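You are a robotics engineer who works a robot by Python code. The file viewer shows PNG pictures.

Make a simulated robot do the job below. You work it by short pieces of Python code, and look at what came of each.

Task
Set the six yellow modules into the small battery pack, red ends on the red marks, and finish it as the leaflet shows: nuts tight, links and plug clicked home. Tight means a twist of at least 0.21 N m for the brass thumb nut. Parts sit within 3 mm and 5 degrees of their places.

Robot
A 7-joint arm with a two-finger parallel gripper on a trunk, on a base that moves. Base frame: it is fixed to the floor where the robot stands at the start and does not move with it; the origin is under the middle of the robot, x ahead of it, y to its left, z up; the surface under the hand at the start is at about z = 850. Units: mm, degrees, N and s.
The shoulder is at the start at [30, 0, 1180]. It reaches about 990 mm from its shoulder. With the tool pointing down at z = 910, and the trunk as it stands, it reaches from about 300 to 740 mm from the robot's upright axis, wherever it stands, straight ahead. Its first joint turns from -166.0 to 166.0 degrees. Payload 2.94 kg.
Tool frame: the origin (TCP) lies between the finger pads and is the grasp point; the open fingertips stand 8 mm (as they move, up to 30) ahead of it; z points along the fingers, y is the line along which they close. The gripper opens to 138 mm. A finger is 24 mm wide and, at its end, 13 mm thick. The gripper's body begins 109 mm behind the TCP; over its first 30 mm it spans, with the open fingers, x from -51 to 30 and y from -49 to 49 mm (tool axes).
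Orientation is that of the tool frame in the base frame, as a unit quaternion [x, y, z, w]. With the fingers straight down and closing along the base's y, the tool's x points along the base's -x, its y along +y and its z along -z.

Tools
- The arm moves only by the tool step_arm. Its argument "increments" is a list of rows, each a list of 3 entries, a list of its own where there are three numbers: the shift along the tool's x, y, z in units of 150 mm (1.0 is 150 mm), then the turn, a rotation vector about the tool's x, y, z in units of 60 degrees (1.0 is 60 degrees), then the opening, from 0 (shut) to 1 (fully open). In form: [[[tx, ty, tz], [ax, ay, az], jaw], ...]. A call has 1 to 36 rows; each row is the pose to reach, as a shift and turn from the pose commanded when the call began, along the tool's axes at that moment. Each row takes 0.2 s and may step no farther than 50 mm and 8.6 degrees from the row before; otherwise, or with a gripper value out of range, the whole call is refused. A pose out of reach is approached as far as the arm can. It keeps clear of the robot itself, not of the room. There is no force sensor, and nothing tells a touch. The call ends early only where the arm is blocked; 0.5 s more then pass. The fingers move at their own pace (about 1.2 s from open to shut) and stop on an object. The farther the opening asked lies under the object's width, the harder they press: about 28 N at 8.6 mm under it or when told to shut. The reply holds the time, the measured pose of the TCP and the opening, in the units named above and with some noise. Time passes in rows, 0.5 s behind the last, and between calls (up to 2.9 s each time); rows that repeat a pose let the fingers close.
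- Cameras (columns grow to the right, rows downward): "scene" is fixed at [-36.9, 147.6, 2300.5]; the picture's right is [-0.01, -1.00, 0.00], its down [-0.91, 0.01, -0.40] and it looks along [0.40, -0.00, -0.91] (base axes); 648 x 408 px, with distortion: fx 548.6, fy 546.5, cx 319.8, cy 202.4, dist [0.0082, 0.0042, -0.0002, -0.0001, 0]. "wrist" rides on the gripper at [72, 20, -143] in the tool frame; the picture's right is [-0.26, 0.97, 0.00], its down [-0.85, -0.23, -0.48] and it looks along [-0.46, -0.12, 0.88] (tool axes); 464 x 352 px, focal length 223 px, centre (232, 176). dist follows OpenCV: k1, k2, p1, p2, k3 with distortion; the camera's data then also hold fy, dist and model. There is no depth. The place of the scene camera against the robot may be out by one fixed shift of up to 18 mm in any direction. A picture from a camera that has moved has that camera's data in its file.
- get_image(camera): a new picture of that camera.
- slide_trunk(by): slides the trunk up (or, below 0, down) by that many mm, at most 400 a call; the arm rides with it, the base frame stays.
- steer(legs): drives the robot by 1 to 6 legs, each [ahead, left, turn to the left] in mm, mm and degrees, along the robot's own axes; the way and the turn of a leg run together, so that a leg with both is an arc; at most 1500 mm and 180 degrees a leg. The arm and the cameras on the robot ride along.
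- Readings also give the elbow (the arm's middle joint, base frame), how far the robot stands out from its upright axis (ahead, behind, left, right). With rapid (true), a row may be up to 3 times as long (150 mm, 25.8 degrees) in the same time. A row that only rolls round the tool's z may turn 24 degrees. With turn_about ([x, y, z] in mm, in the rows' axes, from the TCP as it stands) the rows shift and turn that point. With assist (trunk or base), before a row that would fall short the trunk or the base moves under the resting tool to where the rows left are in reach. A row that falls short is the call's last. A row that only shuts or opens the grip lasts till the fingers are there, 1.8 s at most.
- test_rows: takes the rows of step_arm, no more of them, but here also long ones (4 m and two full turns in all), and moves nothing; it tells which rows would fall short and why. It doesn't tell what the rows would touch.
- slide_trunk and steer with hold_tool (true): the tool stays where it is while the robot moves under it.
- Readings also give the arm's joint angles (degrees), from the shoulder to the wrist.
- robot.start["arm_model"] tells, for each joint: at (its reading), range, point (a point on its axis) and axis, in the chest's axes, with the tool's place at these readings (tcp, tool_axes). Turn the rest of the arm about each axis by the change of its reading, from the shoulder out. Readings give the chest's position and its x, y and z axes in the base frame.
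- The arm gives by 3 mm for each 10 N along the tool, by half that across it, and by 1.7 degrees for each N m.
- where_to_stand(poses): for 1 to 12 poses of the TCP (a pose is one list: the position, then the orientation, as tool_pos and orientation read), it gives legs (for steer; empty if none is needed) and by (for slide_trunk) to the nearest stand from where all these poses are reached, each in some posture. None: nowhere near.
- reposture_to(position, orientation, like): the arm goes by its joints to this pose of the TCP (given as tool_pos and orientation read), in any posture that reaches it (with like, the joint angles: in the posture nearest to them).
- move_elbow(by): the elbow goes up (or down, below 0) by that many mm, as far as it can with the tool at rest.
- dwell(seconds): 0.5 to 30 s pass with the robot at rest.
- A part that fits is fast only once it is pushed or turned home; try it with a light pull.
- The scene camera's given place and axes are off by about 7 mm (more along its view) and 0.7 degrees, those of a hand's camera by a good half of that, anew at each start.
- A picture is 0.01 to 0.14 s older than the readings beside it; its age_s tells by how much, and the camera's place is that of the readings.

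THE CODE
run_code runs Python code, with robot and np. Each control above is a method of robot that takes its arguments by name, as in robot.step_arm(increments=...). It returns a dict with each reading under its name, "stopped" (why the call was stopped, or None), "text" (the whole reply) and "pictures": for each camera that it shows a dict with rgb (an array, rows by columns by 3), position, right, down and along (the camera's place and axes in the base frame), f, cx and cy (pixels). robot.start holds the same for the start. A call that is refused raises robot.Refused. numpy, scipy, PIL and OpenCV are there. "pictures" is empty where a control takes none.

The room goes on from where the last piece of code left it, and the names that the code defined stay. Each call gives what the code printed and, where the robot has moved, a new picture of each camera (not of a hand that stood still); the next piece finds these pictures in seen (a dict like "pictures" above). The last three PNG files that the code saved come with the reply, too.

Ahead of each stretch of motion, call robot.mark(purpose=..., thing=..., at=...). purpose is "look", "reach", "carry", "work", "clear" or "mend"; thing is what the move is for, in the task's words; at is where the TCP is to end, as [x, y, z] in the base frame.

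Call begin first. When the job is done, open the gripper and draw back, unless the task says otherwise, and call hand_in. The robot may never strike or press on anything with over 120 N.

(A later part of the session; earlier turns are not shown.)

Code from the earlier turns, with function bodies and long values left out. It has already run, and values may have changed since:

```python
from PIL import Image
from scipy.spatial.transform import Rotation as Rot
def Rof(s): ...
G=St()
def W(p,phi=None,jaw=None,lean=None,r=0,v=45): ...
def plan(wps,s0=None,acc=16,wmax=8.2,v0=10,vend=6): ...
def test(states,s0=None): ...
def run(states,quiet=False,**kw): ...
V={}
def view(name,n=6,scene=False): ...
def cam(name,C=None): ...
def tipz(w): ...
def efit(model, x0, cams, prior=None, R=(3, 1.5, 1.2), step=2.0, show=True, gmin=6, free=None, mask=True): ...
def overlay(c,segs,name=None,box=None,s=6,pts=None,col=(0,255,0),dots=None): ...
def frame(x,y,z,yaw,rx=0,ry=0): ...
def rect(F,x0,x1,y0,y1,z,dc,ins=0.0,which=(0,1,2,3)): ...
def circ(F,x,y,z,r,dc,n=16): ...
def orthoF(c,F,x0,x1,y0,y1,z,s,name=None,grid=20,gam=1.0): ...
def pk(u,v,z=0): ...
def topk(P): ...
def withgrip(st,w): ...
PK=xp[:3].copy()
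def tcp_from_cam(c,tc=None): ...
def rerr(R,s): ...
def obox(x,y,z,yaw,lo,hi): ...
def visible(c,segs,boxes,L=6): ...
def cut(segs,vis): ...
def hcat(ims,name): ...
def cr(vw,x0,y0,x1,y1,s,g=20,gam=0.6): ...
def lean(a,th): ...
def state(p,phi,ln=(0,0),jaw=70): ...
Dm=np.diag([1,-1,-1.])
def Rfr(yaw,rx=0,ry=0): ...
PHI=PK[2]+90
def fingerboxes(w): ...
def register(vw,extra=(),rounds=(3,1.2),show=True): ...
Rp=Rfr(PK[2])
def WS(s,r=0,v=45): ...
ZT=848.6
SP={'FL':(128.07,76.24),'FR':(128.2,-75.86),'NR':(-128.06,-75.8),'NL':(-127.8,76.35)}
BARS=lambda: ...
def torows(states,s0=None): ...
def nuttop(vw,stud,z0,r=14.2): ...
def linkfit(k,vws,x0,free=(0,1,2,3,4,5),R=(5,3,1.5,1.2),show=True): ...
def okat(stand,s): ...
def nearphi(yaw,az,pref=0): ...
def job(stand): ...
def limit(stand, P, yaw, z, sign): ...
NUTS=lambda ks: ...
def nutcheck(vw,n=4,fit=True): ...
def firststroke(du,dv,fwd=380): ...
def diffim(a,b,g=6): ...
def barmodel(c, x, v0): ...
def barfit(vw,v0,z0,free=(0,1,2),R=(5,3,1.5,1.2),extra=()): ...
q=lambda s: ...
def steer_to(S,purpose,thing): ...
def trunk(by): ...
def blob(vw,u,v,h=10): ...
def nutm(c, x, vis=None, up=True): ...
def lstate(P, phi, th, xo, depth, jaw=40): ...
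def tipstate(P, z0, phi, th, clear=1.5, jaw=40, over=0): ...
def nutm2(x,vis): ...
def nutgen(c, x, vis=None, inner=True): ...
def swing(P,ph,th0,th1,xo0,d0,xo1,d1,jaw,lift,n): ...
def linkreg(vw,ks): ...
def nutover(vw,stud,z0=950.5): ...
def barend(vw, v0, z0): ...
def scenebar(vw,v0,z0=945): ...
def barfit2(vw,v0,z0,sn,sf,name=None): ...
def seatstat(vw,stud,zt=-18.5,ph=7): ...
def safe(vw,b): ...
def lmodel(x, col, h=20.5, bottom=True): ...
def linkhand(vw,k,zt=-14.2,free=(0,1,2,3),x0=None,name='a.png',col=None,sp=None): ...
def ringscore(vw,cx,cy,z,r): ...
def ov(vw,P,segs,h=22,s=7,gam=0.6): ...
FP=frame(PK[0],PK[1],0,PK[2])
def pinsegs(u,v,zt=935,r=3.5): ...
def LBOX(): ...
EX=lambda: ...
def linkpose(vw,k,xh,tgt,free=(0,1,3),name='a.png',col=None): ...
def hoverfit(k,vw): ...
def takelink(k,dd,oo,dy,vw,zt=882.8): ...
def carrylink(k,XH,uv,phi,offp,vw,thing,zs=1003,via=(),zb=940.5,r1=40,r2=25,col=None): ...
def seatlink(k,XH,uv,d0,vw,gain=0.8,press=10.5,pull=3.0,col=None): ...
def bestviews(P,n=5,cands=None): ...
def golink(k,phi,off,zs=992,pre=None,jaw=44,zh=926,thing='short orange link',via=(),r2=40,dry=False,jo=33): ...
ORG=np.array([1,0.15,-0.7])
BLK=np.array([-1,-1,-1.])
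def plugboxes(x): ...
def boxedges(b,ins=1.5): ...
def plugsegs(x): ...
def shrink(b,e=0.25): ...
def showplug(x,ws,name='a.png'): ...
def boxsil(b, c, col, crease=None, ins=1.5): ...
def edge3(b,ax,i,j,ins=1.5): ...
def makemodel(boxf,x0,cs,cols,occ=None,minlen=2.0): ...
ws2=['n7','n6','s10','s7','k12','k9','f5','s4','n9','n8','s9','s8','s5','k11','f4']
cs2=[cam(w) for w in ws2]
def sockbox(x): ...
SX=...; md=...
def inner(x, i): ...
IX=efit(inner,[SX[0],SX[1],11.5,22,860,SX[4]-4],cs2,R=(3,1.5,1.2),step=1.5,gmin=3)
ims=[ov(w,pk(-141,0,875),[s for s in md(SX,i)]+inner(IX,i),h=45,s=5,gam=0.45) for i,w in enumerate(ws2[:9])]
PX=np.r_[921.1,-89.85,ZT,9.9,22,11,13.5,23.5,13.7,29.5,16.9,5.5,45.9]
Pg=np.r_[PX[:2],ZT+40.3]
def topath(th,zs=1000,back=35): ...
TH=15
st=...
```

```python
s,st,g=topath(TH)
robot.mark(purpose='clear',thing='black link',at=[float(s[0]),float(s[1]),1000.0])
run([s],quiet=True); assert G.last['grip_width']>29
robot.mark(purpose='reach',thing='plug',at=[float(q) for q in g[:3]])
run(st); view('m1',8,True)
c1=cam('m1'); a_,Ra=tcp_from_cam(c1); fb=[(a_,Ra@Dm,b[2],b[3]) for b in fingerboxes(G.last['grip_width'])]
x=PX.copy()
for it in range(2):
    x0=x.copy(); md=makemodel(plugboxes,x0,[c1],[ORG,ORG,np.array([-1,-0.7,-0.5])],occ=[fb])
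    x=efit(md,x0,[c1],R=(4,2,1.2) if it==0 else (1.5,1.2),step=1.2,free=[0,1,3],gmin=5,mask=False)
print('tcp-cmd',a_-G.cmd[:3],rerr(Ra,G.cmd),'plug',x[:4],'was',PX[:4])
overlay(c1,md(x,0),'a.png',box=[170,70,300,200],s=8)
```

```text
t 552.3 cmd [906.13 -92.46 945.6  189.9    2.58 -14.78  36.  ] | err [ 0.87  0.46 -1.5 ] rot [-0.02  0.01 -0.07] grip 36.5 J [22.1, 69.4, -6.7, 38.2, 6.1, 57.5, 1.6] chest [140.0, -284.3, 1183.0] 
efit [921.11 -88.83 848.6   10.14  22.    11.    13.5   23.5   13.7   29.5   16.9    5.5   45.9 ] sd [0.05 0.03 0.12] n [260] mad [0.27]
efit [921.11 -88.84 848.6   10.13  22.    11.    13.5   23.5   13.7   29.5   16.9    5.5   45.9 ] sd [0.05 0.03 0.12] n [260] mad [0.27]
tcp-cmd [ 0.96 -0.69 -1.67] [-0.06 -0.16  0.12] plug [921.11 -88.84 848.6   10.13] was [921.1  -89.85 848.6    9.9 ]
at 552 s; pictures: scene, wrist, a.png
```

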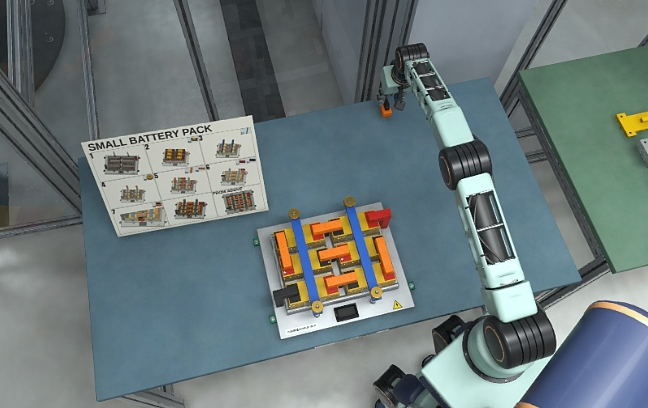

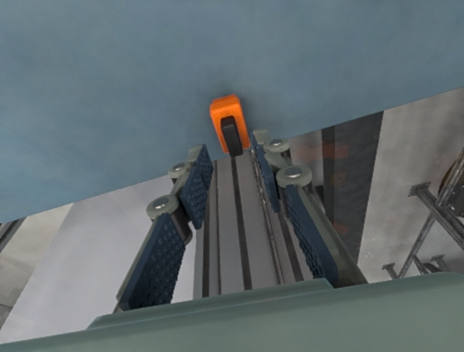

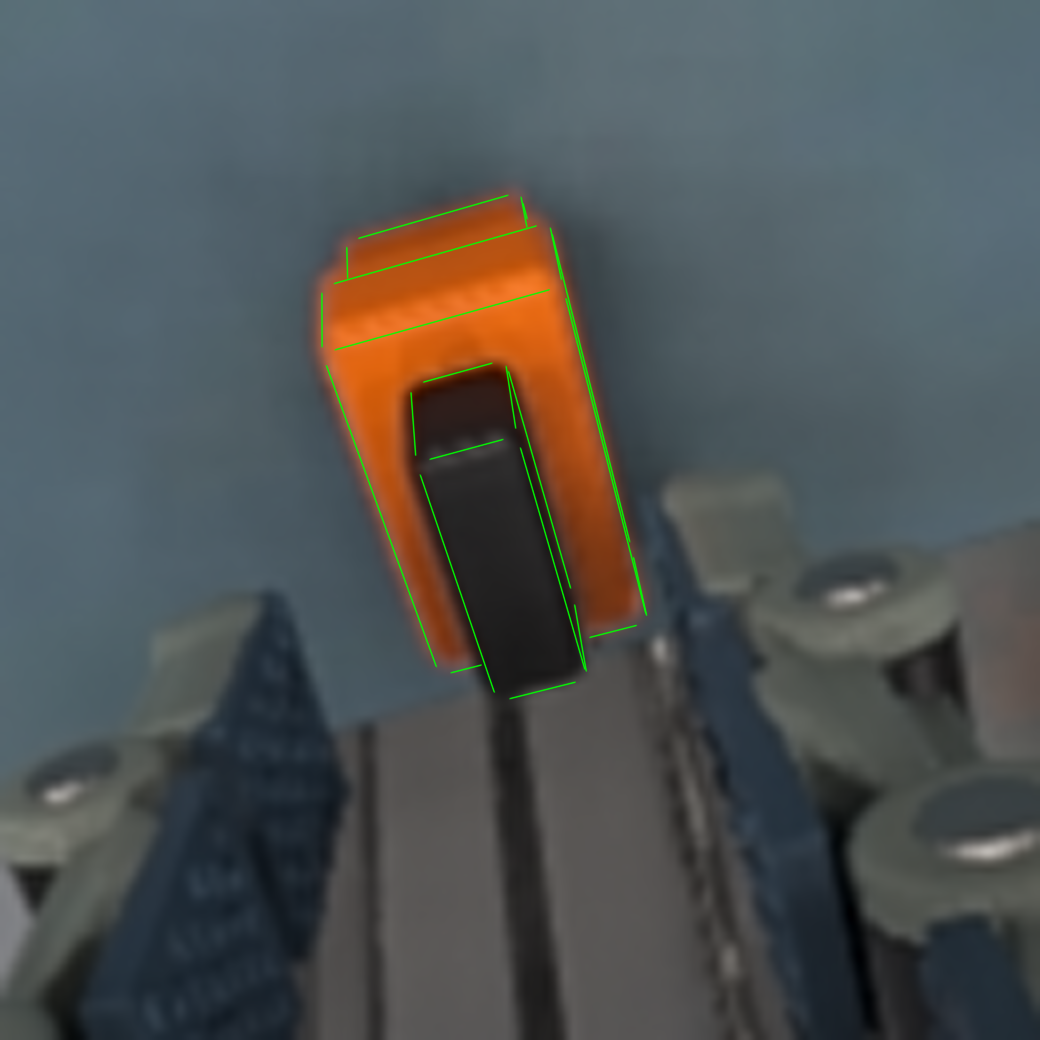

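```python
PX1=x.copy(); off=a_-G.cmd[:3]
g=lstate(np.r_[PX1[:2],ZT+40.3]-off*np.array([1,0.9,0.95]),190.0,TH,0,23.7,24)
st=withgrip(plan([WS(g,v=14)],vend=4),0)
r=test(st)
if 'every row' in r['text']:
    run(st); view('m2',10,True)
    c2=cam('m2'); a_,Ra=tcp_from_cam(c2); fb=[(a_,Ra@Dm,b[2],b[3]) for b in fingerboxes(G.last['grip_width'])]
    x=PX1.copy()
    for it in range(2):
        x0=x.copy(); md=makemodel(plugboxes,x0,[c2],[ORG,ORG,np.array([-1,-0.7,-0.5])],occ=[fb])
        x=efit(md,x0,[c2],R=(3,2,1.2) if it==0 else (1.5,1.2),step=1.2,free=[0,1,3],gmin=5,mask=False)
    print('tcp-cmd',a_-G.cmd[:3],rerr(Ra,G.cmd),'plug',x[:4],'was',PX1[:4])
    overlay(c2,md(x,0),'a.png',box=[170,70,300,200],s=8)
```

```text
4 rows: every row is in reach
t 553.7 cmd [914.11 -89.28 913.38 190.     2.6  -14.77   0.  ] | err [-1.21  0.68  0.12] rot [-0.02  0.01 -0.17] grip 14.2 J [22.3, 74.4, -6.7, 33.1, 6.1, 57.7, 2.1] chest [140.0, -284.2, 1183.0] 
efit [922.1  -89.05 848.6    9.08  22.    11.    13.5   23.5   13.7   29.5   16.9    5.5   45.9 ] sd [0.04 0.05 0.18] n [179] mad [0.3]
efit [922.1  -89.08 848.6    9.09  22.    11.    13.5   23.5   13.7   29.5   16.9    5.5   45.9 ] sd [0.04 0.05 0.18] n [172] mad [0.29]
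tcp-cmd [-0.43 -0.85  0.65] [-0.06 -0.05 -0.03] plug [922.1  -89.08 848.6    9.09] was [921.11 -88.84 848.6   10.13]
at 554 s; pictures: scene, wrist, a.png
```

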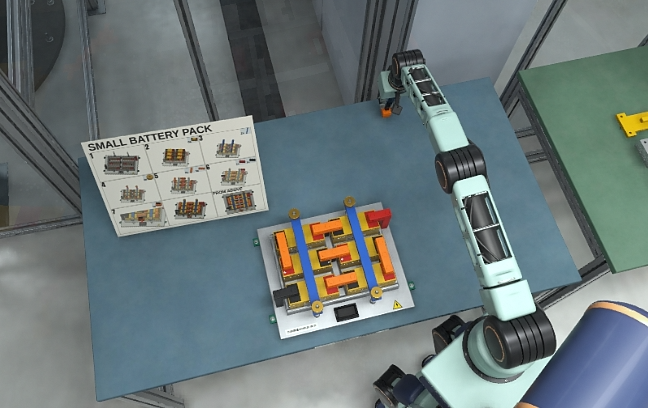

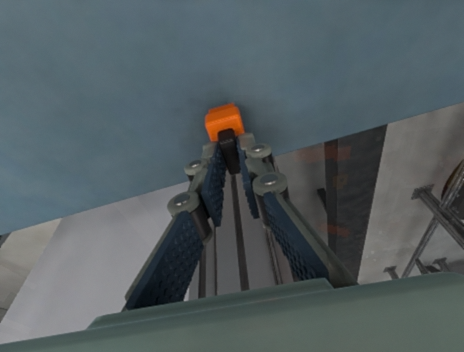

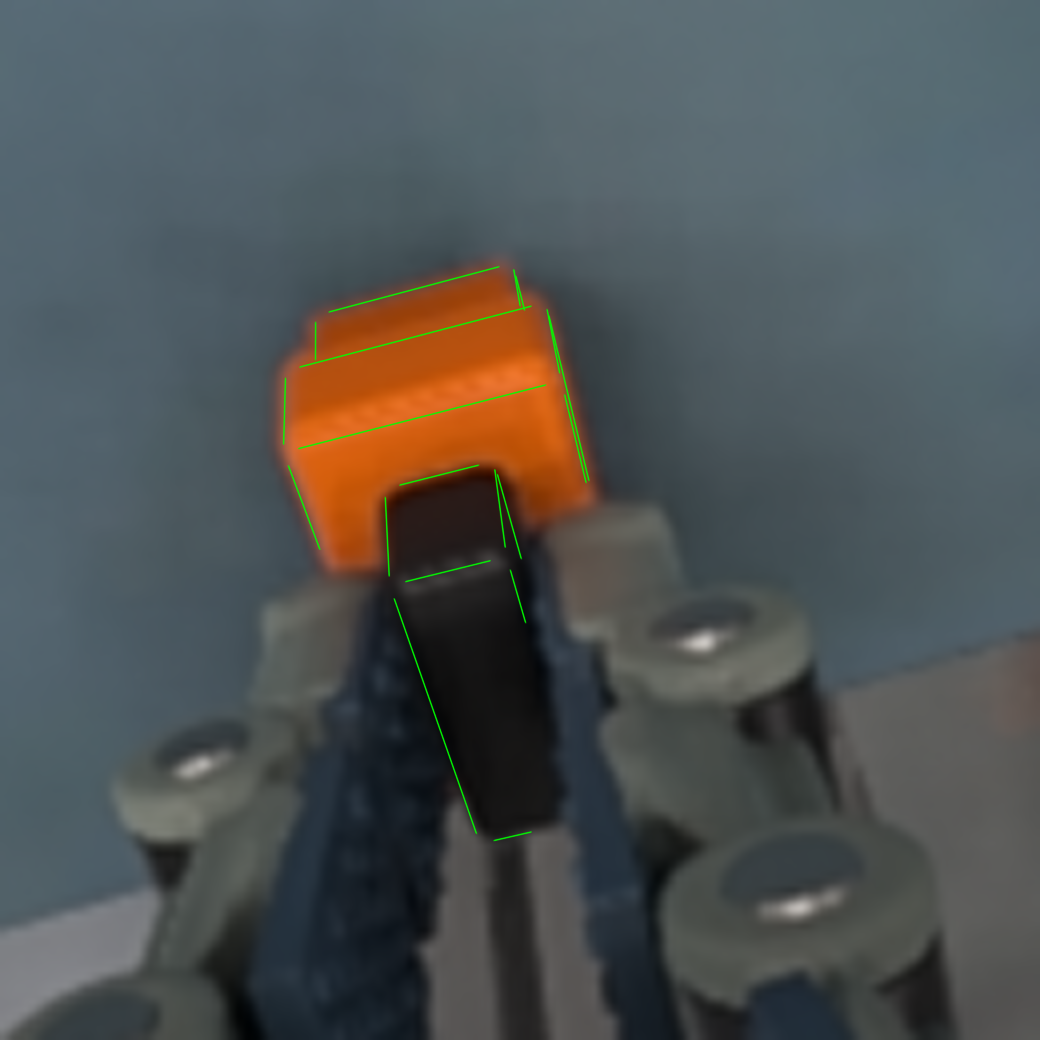

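```python
r=robot.get_image(camera='wrist'); print(r['text'][:600]); print([k for k in r])
view('m3',16)
c2=cam('m3'); a_,Ra=tcp_from_cam(c2)
Fp=frame(x[0],x[1],0,x[3]+180)
hcat([cr('m3',190,90,280,200,9,g=10,gam=0.45),orthoF(c2,Fp,-35,35,-25,25,ZT+46,12,grid=5,gam=0.45)],'a.png')
```

```text
taken
['stopped', 'text', 'taken', 'pictures']
at 554 s; pictures: a.png
```

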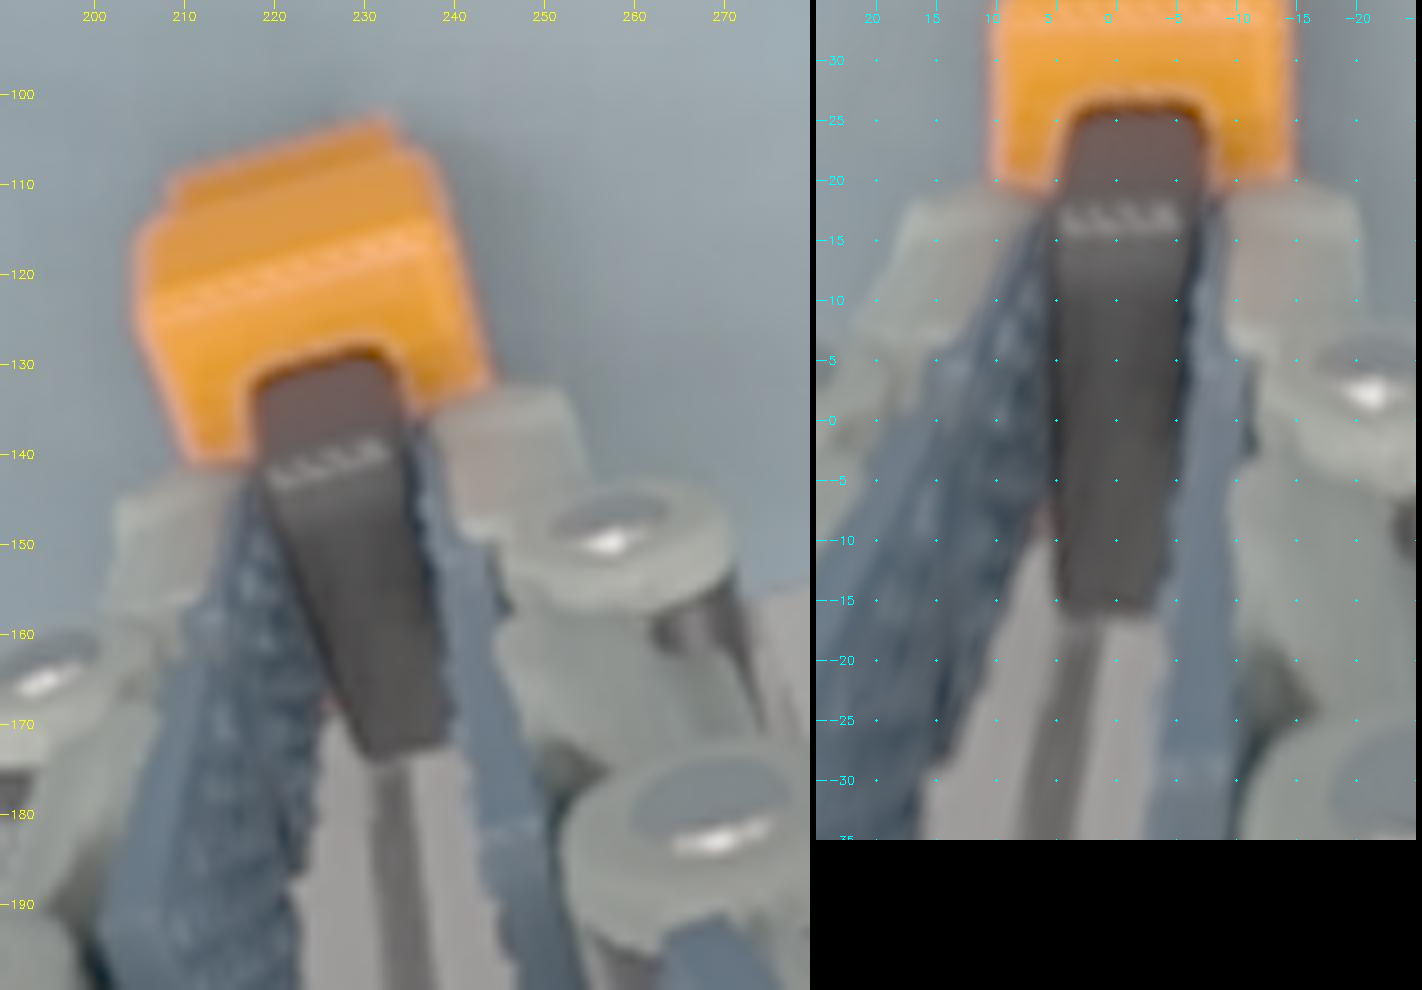

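```python
wsj=['e0','d0','q2','q3','s16','m1','m3']; csj=[cam(w) for w in wsj]
def fbx(w):
    a,Ra=tcp_from_cam(cam(w)); return [(a,Ra@Dm,b[2],b[3]) for b in fingerboxes(V[w]['grip'])]
y=np.r_[PX,PX1[0],PX1[1],ZT,x[0],x[1],ZT,9.7]; y[11]=6.5; y[8]=14; y[7]=25; y[9]=30
def sub(y,i):
    q=y[:13].copy()
    if i==5: q[:3]=y[13:16]
    if i==6: q[:3]=y[16:19]; q[3]=y[19]
    return q
for it in range(3):
    y0=y.copy(); mds=[makemodel(plugboxes,sub(y0,i),[csj[i]],[ORG,ORG,np.array([-1,-0.7,-0.5])],occ=[fbx(wsj[i])]) for i in range(7)]
    mdj=lambda y,i:[s for s in mds[i](sub(y,i),0) if s[2] is not None]
    y=efit(mdj,y0,csj,R=(2,1.2),step=1.2,free=[0,1,3,4,5,6,7,8,9,10,11,12,13,14,15,16,17,18,19],prior=lambda q:np.r_[(q-y0)/3,(q[15]-ZT)/0.4,(q[18]-ZT)/0.4,(q[4]-22)/0.1],gmin=5,mask=False,show=it==2)
hcat([overlay(csj[i],mds[i](sub(y,i),0),box=[190,80,270,190],s=8) for i in (5,6)],'a.png')
q=sub(y,6); a_,Ra=tcp_from_cam(cam('m3'))
Rl=Rfr(190.0); print('plug foot centre in level hand frame',Rl.T@(q[:3]-a_),'yaw',q[3]-10, 'planned',Rl.T@(np.r_[0,0,-40.3]-lstate([0,0,0],190,TH,0,23.7)[:3]))
```

```text
efit [921.2  -89.81 848.6    9.82  21.74  10.78  11.46  23.22  13.6   29.88  16.63   5.96  45.78 920.27 -89.19 849.43 921.4  -88.89 849.04   9.97] sd [0.1  0.04 0.11 0.07 0.07 0.18 0.08 0.03 0.12 0.07 0.04 0.12 0.18 0.03 0.29 0.18 0.05 0.29 0.19] n [134, 112, 110, 133, 104, 192, 131] mad [0.27, 0.23, 0.22, 0.3, 0.28, 0.18, 0.15]
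plug foot centre in level hand frame [ -7.82   0.11 -64.99] yaw -0.03325254341898365 planned [ -6.13   0.   -63.19]
at 554 s; pictures: a.png
```

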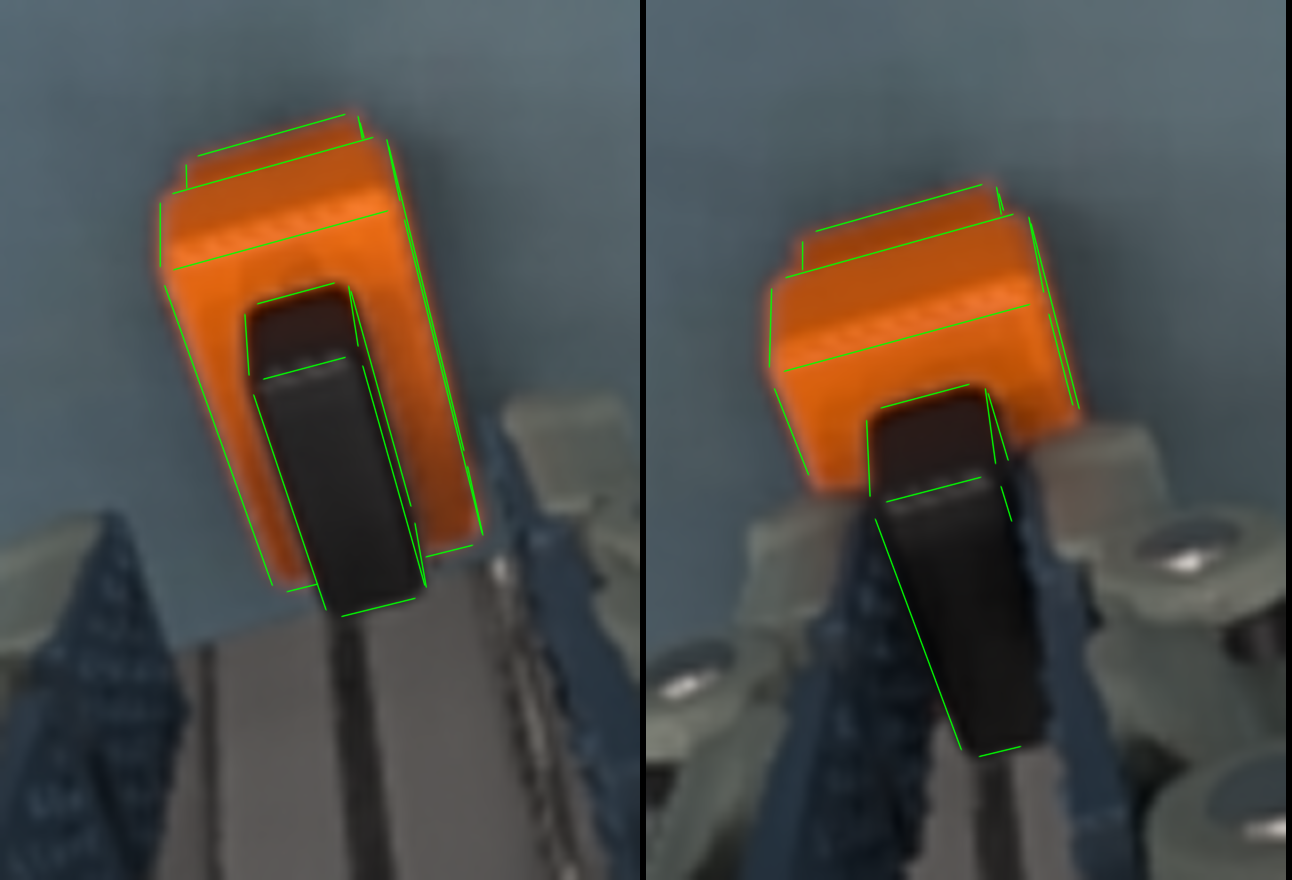

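```python
PG=sub(y,6).copy(); PH=np.array([-7.8,0.0,-65.1])
def pstate(P,ph,jaw=0):
    s=state([0,0,0],ph,lean(ph,TH),jaw); s[:3]=np.array(P,float)-Rfr(ph)@PH; return s
c=G.cmd.copy(); up1=c.copy(); up1[:3]-=Rof(c)[:,2]*75
hv=pstate(pk(-140.6-2.2,0.2-2.4,886+0.9),103.08)
m1=pstate(pk(230,-185,972),165); m2=pstate(pk(40,-90,975),132); top=hv.copy(); top[2]=975+65
st=plan([WS(up1,r=45),WS(m1,r=80),WS(m2,r=60),WS(top,r=25),WS(hv,v=24)],v0=6,vend=4)
r=test(st); print(np.round([np.r_[topk(q[:3]+Rfr(q[3])@PH),q[3:6]] for q in st],0))
if 'every row' in r['text']:
    robot.mark(purpose='carry',thing='plug',at=[float(q) for q in pstate(pk(-140.6,0.2,867.5),103.08)[:3]])
    run(st); view('m4',10,True); hcat([cr('m4',140,40,330,230,5,g=10,gam=0.6)],'a.png')
```

```text
21 rows: every row is in reach
[[ 441. -280.  861.  190.    3.  -15.]
 [ 433. -279.  889.  190.    3.  -15.]
 [ 409. -271.  921.  188.    2.  -15.]
 [ 372. -253.  935.  183.    1.  -15.]
 [ 333. -235.  945.  178.   -0.  -15.]
 [ 295. -216.  955.  173.   -2.  -15.]
 [ 256. -198.  963.  168.   -3.  -14.]
 [ 217. -179.  969.  162.   -4.  -14.]
 [ 178. -159.  972.  156.   -6.  -13.]
 [ 139. -139.  973.  149.   -7.  -12.]
 [  99. -120.  974.  142.   -9.  -11.]
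 [  60. -100.  975.  135.  -10.  -10.]
 [  20.  -81.  975.  129.  -11.   -9.]
 [ -20.  -61.  975.  122.  -12.   -8.]
 [ -60.  -42.  975.  116.  -13.   -6.]
 [-100.  -23.  975.  110.  -14.   -5.]
 [-136.   -5.  970.  104.  -14.   -4.]
 [-143.   -2.  945.  103.  -15.   -3.]
 [-143.   -2.  921.  103.  -15.   -3.]
 [-143.   -2.  898.  103.  -15.   -3.]
 [-143.   -2.  887.  103.  -15.   -3.]]
t 558.3 cmd [284.94  57.64 952.   103.08 -14.61  -3.39   0.  ] | err [ 0.46  3.86 -0.8 ] rot [-0.14  0.12 -0.24] grip 14.2 J [-60.2, 29.6, -27.2, 120.4, 7.7, 46.3, 143.4] chest [140.0, -284.2, 1183.0]
at 558 s; pictures: scene, wrist, a.png
```

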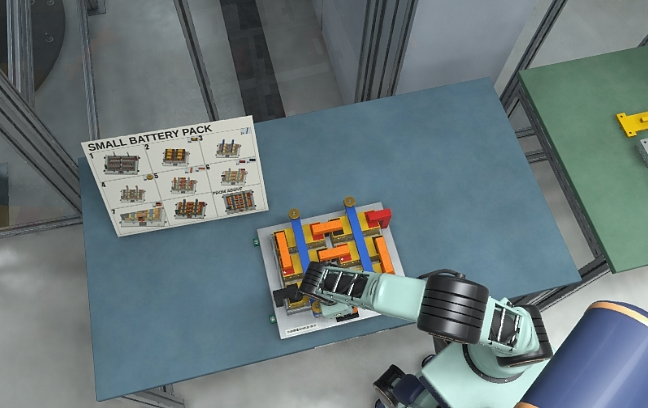

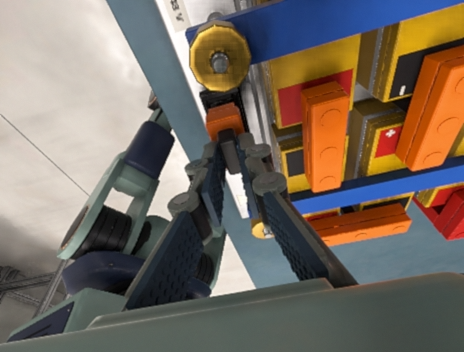

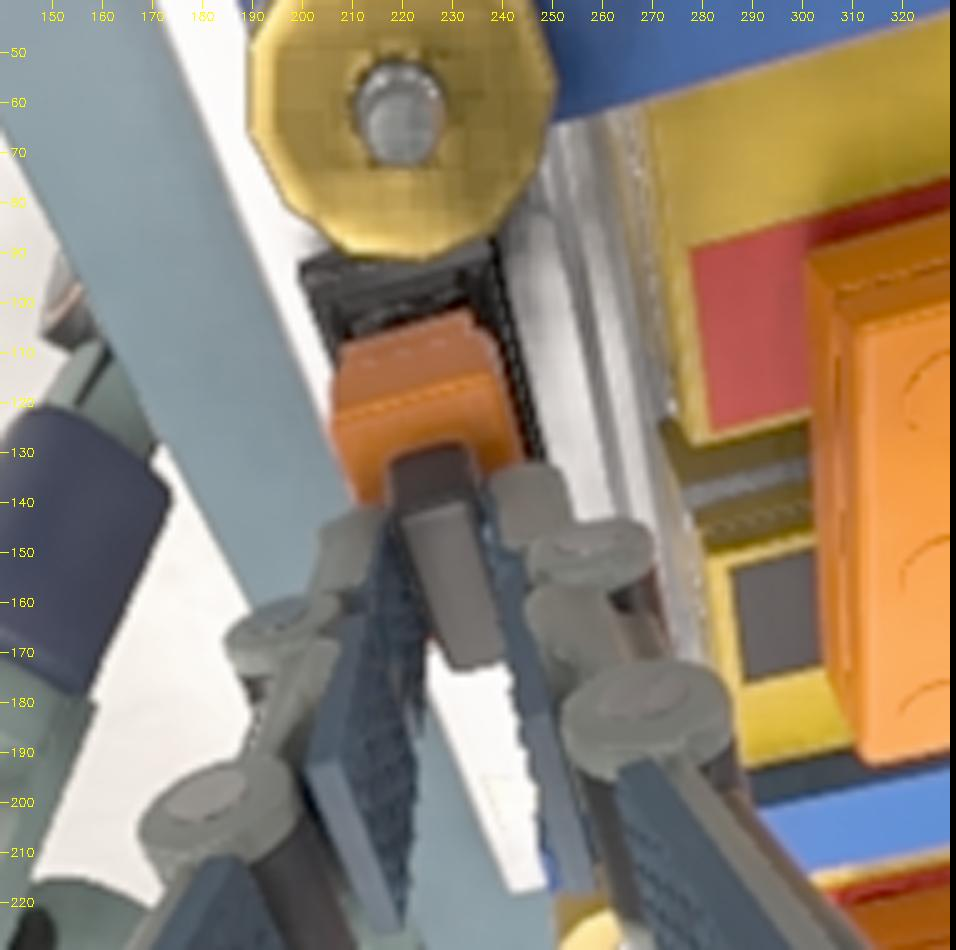

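```python
a3,R3=tcp_from_cam(cam('m3'))
PBT=[(R3.T@(b[0]-a3),R3.T@b[1],b[2],b[3]) for b in plugboxes(PG)]
def plugpose(vw,name='a.png'):
    for it in range(2):
        a,Ra=tcp_from_cam(cam(vw)); B=[(a+Ra@b[0],Ra@b[1],b[2]-2,b[3]+2) for b in PBT]
        e=register(vw,EX()+B,show=it==1)
    c=cam(vw); a,Ra=tcp_from_cam(c); B=[(a+Ra@b[0],Ra@b[1],b[2],b[3]) for b in PBT]
    rv=np.degrees(Rot.from_matrix(B[0][1]@Rfr(PHI+180).T).as_rotvec()); t=topk(B[0][0])
    print('foot du,dv,z',t-[-140.6,0.2,0],'rot (u,v,z)',Rp.T@rv,'grip',V[vw]['grip'])
    sg=sum([boxedges(b) for b in B],[]); sg=cut(sg,visible(c,sg,[shrink(b) for b in B]+fbx(vw),L=2))
    s2=boxedges(sockbox(SX)[0]); s2=cut(s2,visible(c,s2,B+[shrink(sockbox(SX)[0])]+fbx(vw),L=2))
    cc=dict(c); cc['rgb']=255*(np.clip(c['rgb'],0,255)/255)**0.6
    overlay(cc,sg+s2,name,box=[170,70,290,190],s=8); return t-[-140.6,0.2,0],Rp.T@rv
d,rv=plugpose('m4')
```

```text
reg m4 184 mad 0.14 dv [ 0.52  0.37 -0.84] | tcp-cmd (u,v,z) [ 2.64  3.43 -1.43] rot [ 0.01  0.26 -0.12]
foot du,dv,z [  0.1    1.07 885.58] rot (u,v,z) [ 0.05  0.19 -0.13] grip 14.2
at 558 s; pictures: a.png
```

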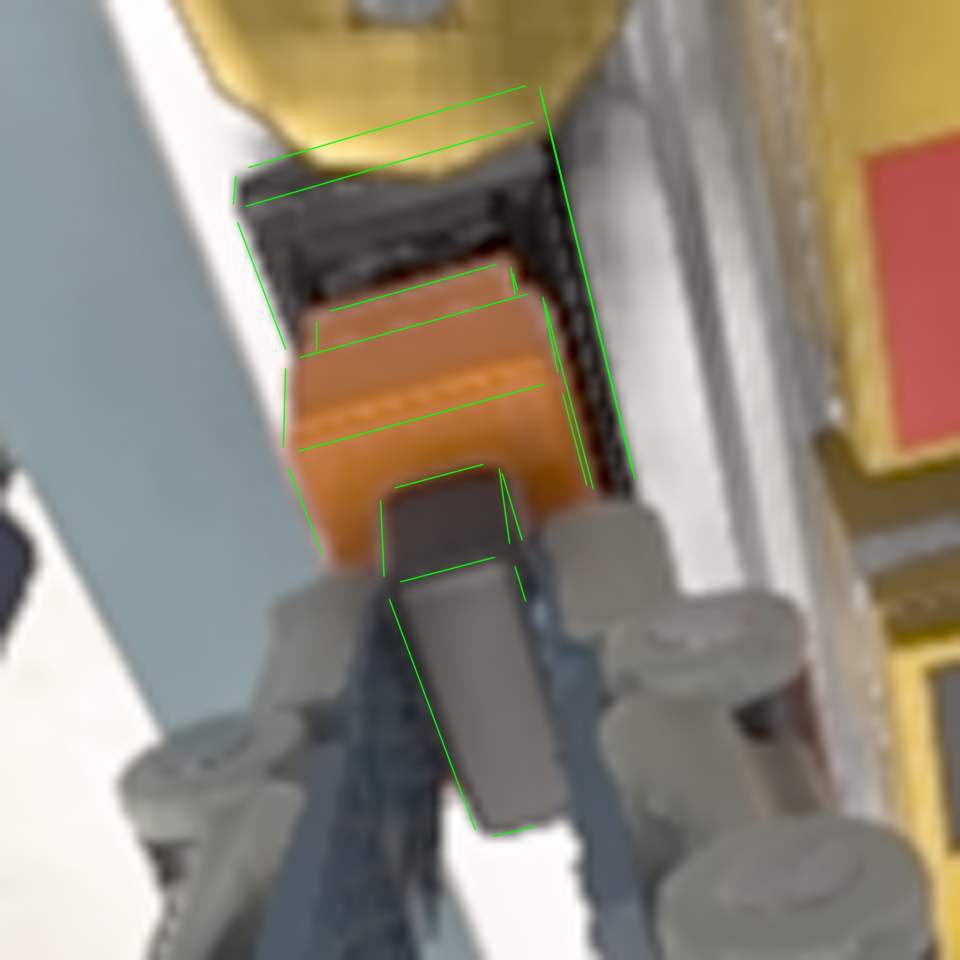

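```python
c=G.cmd.copy(); e0=G.last['tool_pos'][2]-c[2]; xy=c[:3]+Rp@[-0.1,-0.9,0]; zc=c[2]-(885.6-867.5)
run(plan([W(np.r_[xy[:2],c[2]-3],v=5),W(np.r_[xy[:2],zc-1],v=4)],v0=4,vend=3))
print('ez',G.last['tool_pos'][2]-G.cmd[2]-e0)
view('m5',8,True); d,rv=plugpose('m5')
```

```text
t 559.8 cmd [285.04  56.74 932.9  103.08 -14.61  -3.39   0.  ] | err [ 1.16  3.06 -1.  ] rot [ 0.06 -0.19 -0.28] grip 14.2 J [-59.8, 32.0, -26.5, 121.0, 8.8, 43.4, 143.2] chest [140.1, -284.3, 1183.0] 
ez -0.20000000000004547
reg m5 149 mad 0.13 dv [ 0.55  1.01 -0.28] | tcp-cmd (u,v,z) [ 2.51  2.35 -1.72] rot [-0.08 -0.08 -0.09]
foot du,dv,z [  0.25  -1.01 866.2 ] rot (u,v,z) [-0.04 -0.14 -0.09] grip 14.2
at 560 s; pictures: scene, wrist, a.png
```

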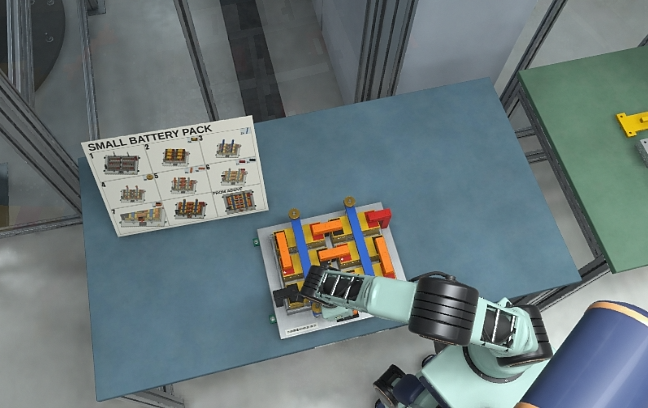

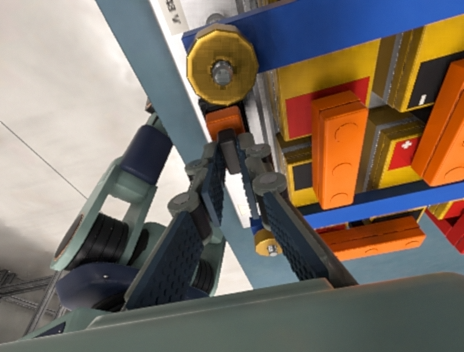

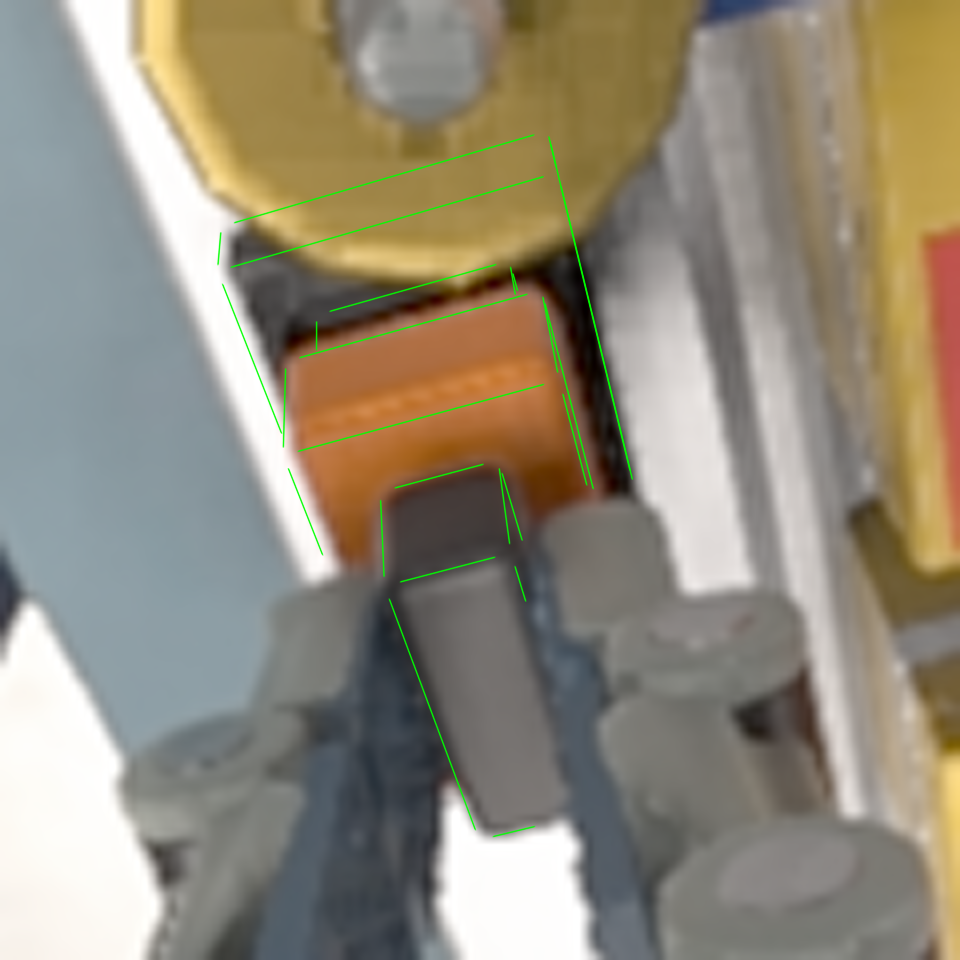

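```python
robot.mark(purpose='work',thing='plug',at=[float(q) for q in G.cmd[:3]-[0,0,2]])
c=G.cmd.copy(); z0=G.last['tool_pos'][2]
run(plan([W(c[:3]+Rp@[0,0.6,-10],v=3.5)],v0=3,vend=3))
z1=G.last['tool_pos'][2]; print('moved',z1-z0,'ez',z1-G.cmd[2]-e0)
view('m6',8,True); d,rv=plugpose('m6')
```

```text
t 560.5 cmd [284.91  57.32 922.9  103.08 -14.61  -3.39   0.  ] | err [1.29 2.58 8.9 ] rot [-0.21  0.03 -0.23] grip 14.2 J [-59.5, 32.4, -26.3, 120.5, 9.0, 43.8, 142.9] chest [140.0, -286.3, 1184.9] 
moved -0.10000000000002274 ez 9.699999999999932
reg m6 150 mad 0.14 dv [ 1.02  0.28 -0.73] | tcp-cmd (u,v,z) [2.06 2.16 8.74] rot [-0.33  0.03 -0.14]
foot du,dv,z [ -0.34  -0.88 866.69] rot (u,v,z) [-0.29 -0.03 -0.14] grip 14.2
at 561 s; pictures: scene, wrist, a.png
```

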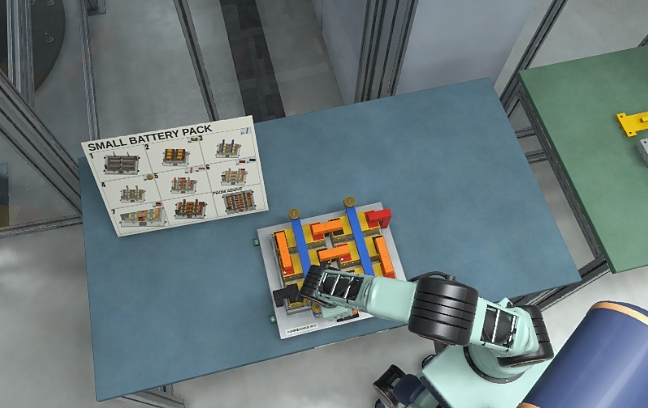

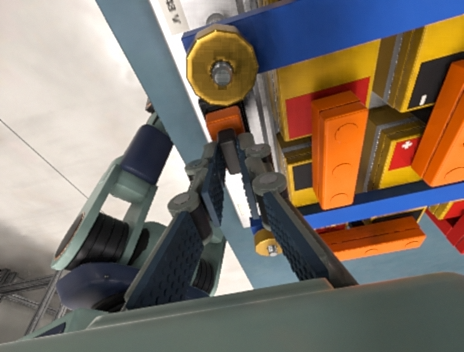

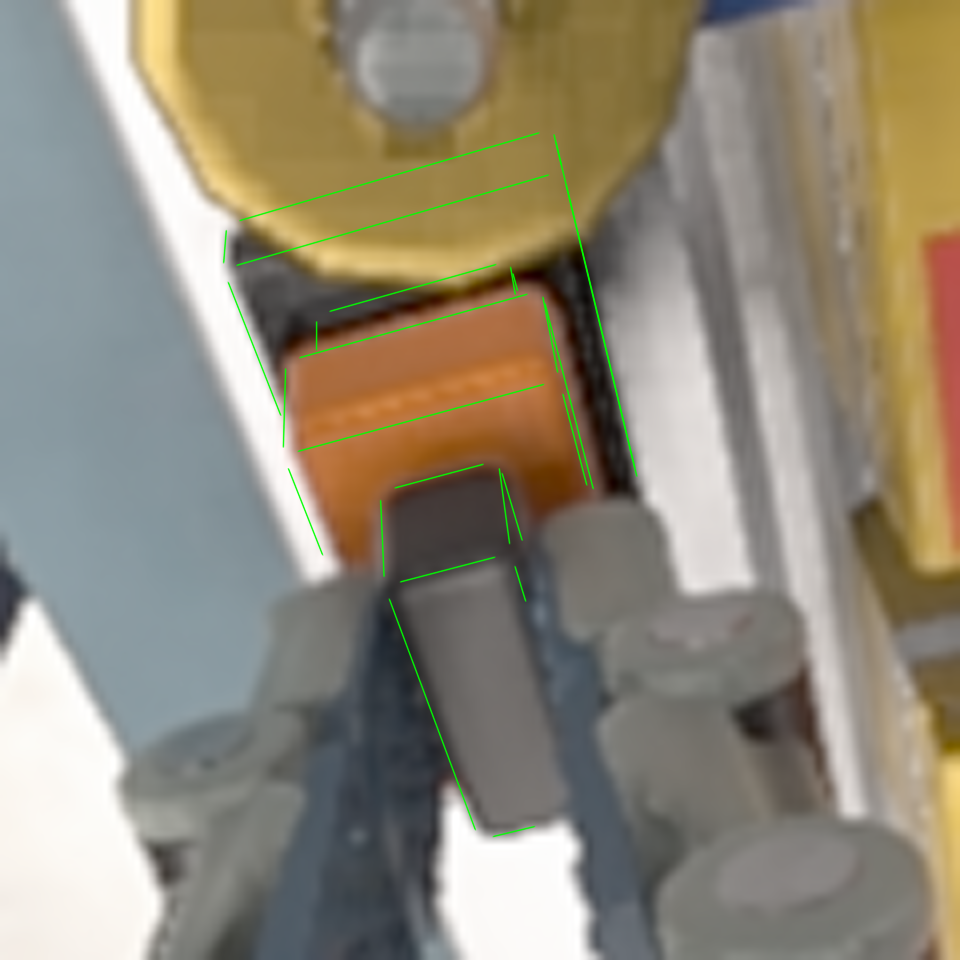

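```python
c=G.cmd.copy()
run(plan([W(np.r_[c[:2],z1-e0+3.2],v=6)],v0=5,vend=3))
z2=G.last['tool_pos'][2]; print('rose',z2-z1,'pull mm',G.cmd[2]+e0-z2)
view('m7',8,True); d,rv=plugpose('m7')
```

```text
t 561.4 cmd [284.91  57.32 935.8  103.08 -14.61  -3.39   0.  ] | err [ 1.39  2.48 -4.  ] rot [-0.39  0.02 -0.14] grip 14.2 J [-59.6, 31.9, -26.4, 120.9, 8.9, 43.7, 143.0] chest [141.4, -284.3, 1184.8] 
rose 0.0 pull mm 3.2000000000000455
reg m7 148 mad 0.14 dv [ 0.92  0.32 -0.74] | tcp-cmd (u,v,z) [ 2.    2.2  -4.15] rot [-0.33  0.12 -0.13]
foot du,dv,z [ -0.49  -0.84 866.7 ] rot (u,v,z) [-0.29  0.05 -0.14] grip 14.2
at 561 s; pictures: scene, wrist, a.png
```

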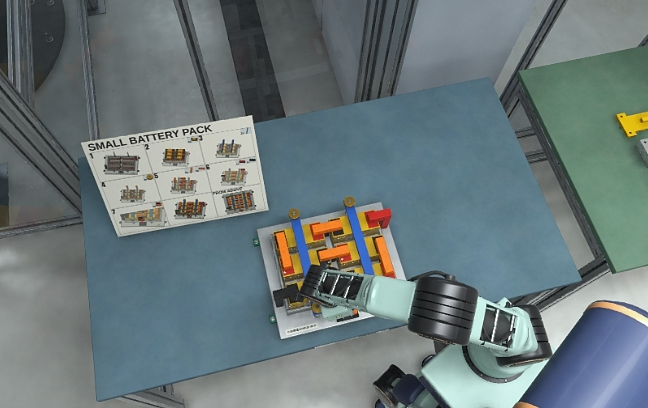

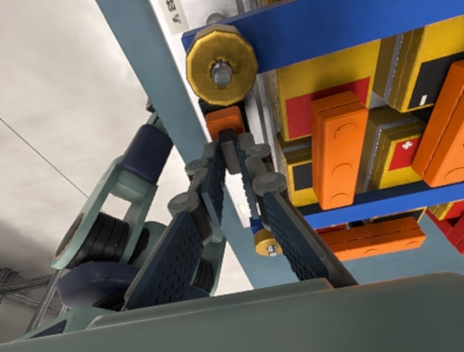

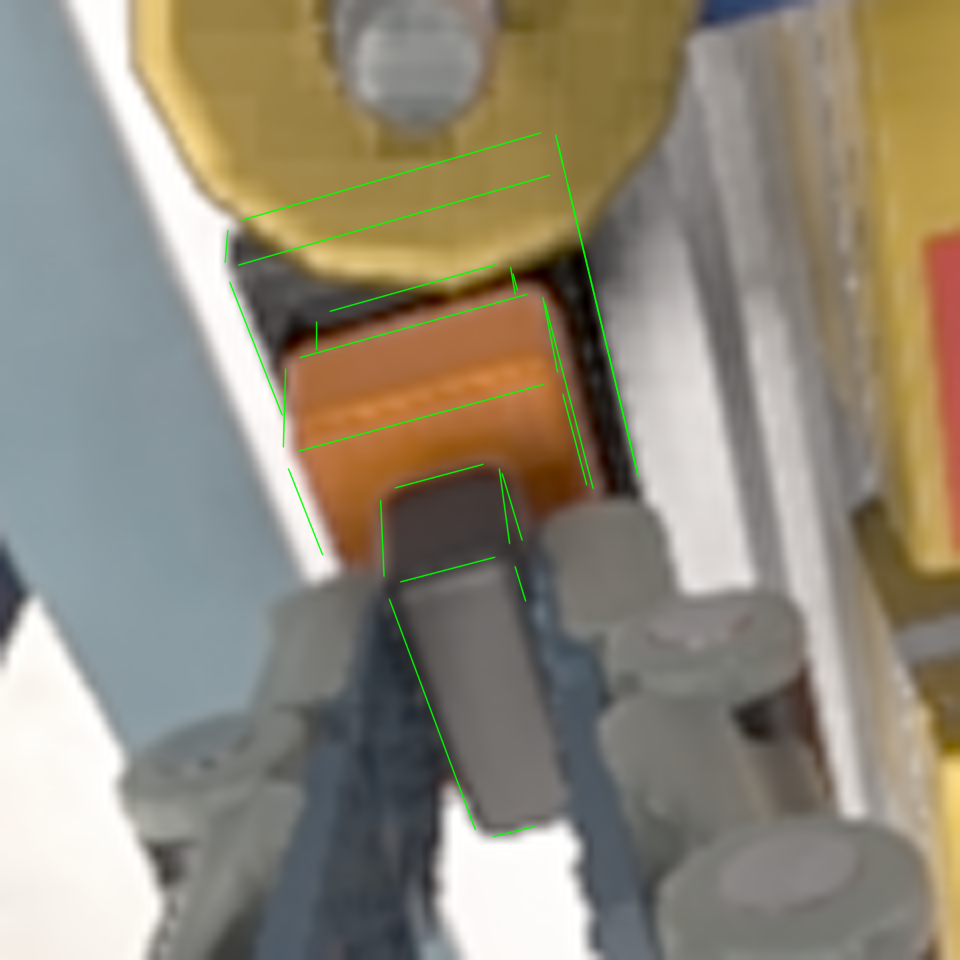

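```python
c=G.cmd.copy(); s=c.copy(); s[2]-=3.2; s[6]=26
fin=pk(-150,60,1120)
st=plan([W(s[:3]+[0,0,60],r=25,v=35),W(fin,None,90,[0,0])],s0=s,v0=8)
r=test(np.vstack([s,st])); print(np.round([np.r_[topk(q[:3]),q[3:]] for q in st],0))
if 'every row' in r['text']:
    robot.mark(purpose='clear',thing='plug',at=[float(q) for q in fin])
    run([s],quiet=True); print(G.last['grip_width']); assert G.last['grip_width']>22
    run(st); view('z0',10,True)
    hcat([cr('z0',0,0,464,352,3,g=50,gam=0.8)],'a.png')
```

```text
8 rows: every row is in reach
[[-143.    5.  947.  103.  -15.   -3.   26.]
 [-143.    6.  975.  103.  -15.   -3.   26.]
 [-144.   13. 1011.  103.  -12.   -3.   35.]
 [-146.   30. 1049.  103.   -8.   -2.   54.]
 [-148.   45. 1085.  103.   -4.   -1.   72.]
 [-149.   55. 1109.  103.   -1.   -0.   84.]
 [-150.   60. 1120.  103.    0.    0.   90.]]
26.1
t 565.4 cmd [ 265.61  109.   1120.    103.08    0.      0.     90.  ] | err [ 1.49  4.8  -0.6 ] rot [-0.25  0.05 -0.01] grip 90.0 J [-42.2, 6.5, -5.5, 113.4, 0.6, 60.4, 151.4] chest [141.2, -284.7, 1184.5]
at 565 s; pictures: scene, wrist, a.png
```

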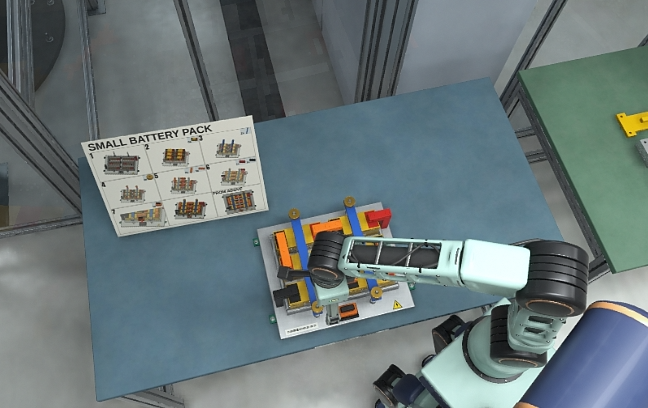

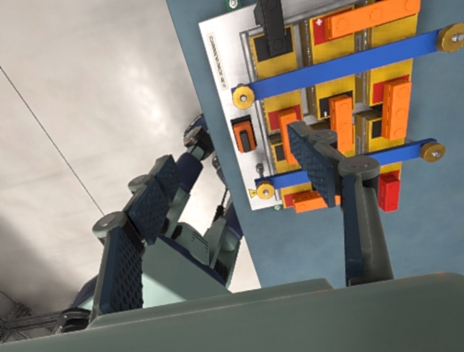

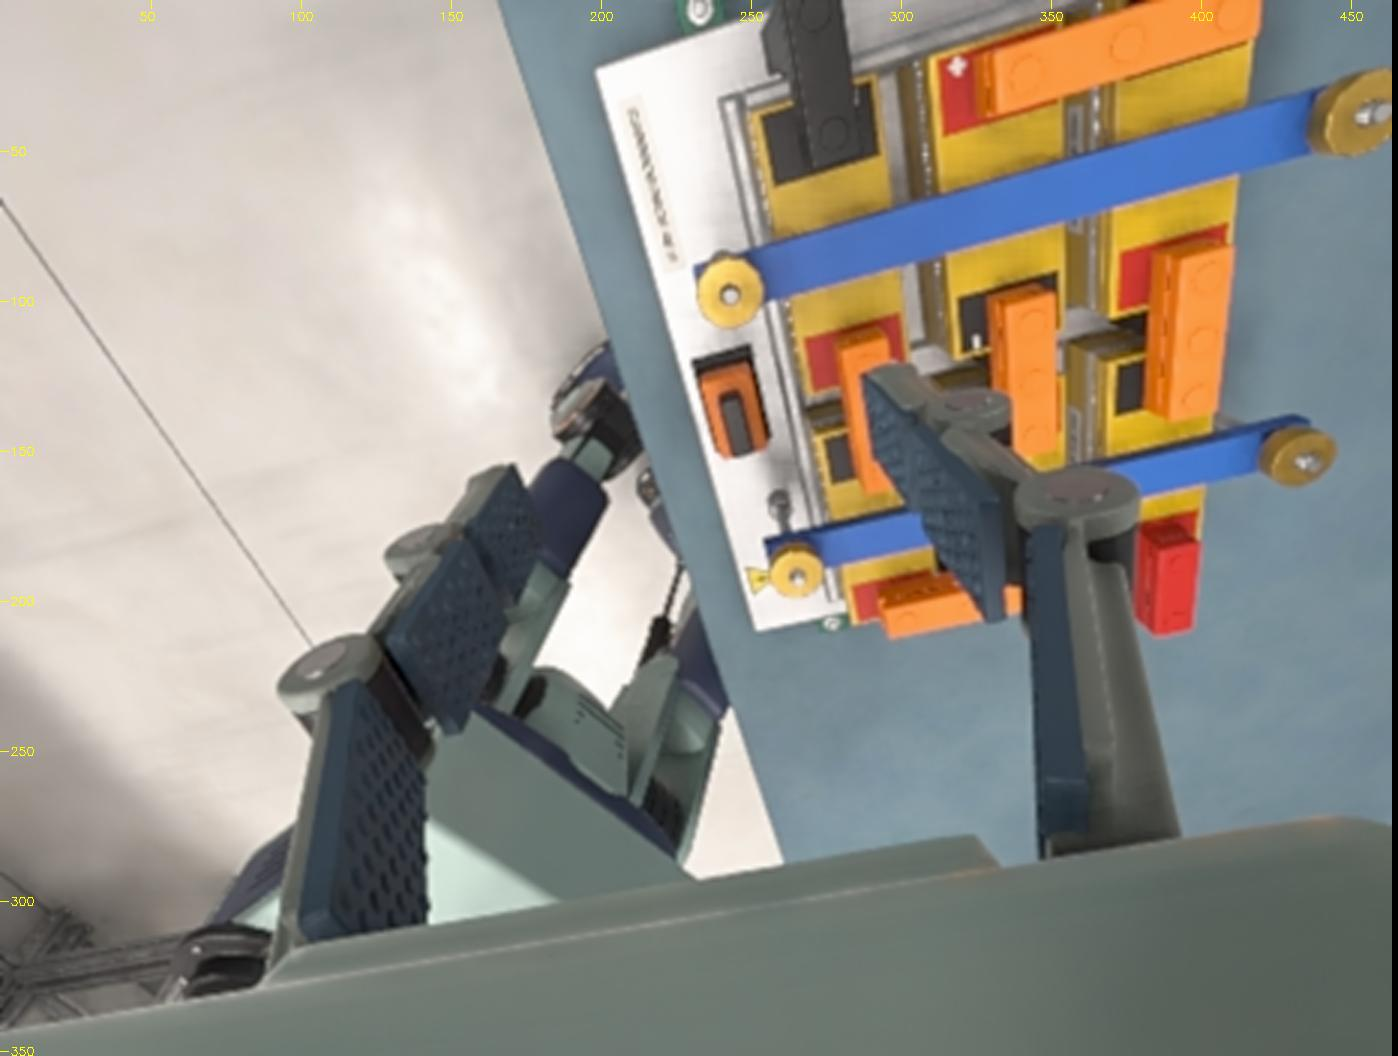

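```python
B=[obox(*pk(-140.6,0.2,866.7),PHI,b[2],b[3]) for b in plugboxes(PG)]
e=register('z0',EX()+B+fbx('z0'))
c=cam('z0'); sg=[]
for (u,v,yw,hl) in G.links: sg+=rect(frame(*pk(u,v,949.4),PK[2]+yw),-hl,hl,-11,11,0,None)
for k,(u,v) in SP.items(): sg+=circ(FP,u,v,951.2,14.5,None)
for v in (76,-76): sg+=rect(FP,-112,112,v-12,v+12,935.6,None,which=(0,2))
sg+=rect(frame(*pk(-140.6,0.2,866.7+45.8),PHI),-16.7,16.7,-6,6,0,None)
a=overlay(c,sg,box=[190,0,464,230],s=4)
b=cr('k31',0,170,130,340,5,g=100,gam=0.9)
hcat([a,b],'a.png')
for k in SP:
    try: print(k,nuttop('z0',k,951)[:3])
    except Exception as ex: print(k,ex)
hcat([cr('Sm2',240,185,430,350,5,g=100,gam=0.9),cr('Sm2',215,180,270,220,14,g=100,gam=0.9)],'b.png')
```

```text
reg z0 231 mad 0.10 dv [0.14 0.07 0.16] | tcp-cmd (u,v,z) [2.29 4.75 0.07] rot [-0.29  0.12 -0.05]
FL [532.79 187.75 951.9 ]
FR [567.34  39.62 952.57]
NR [317.72 -18.31 950.49]
NL [283.54 129.95 952.81]
at 565 s; pictures: a.png, b.png
```

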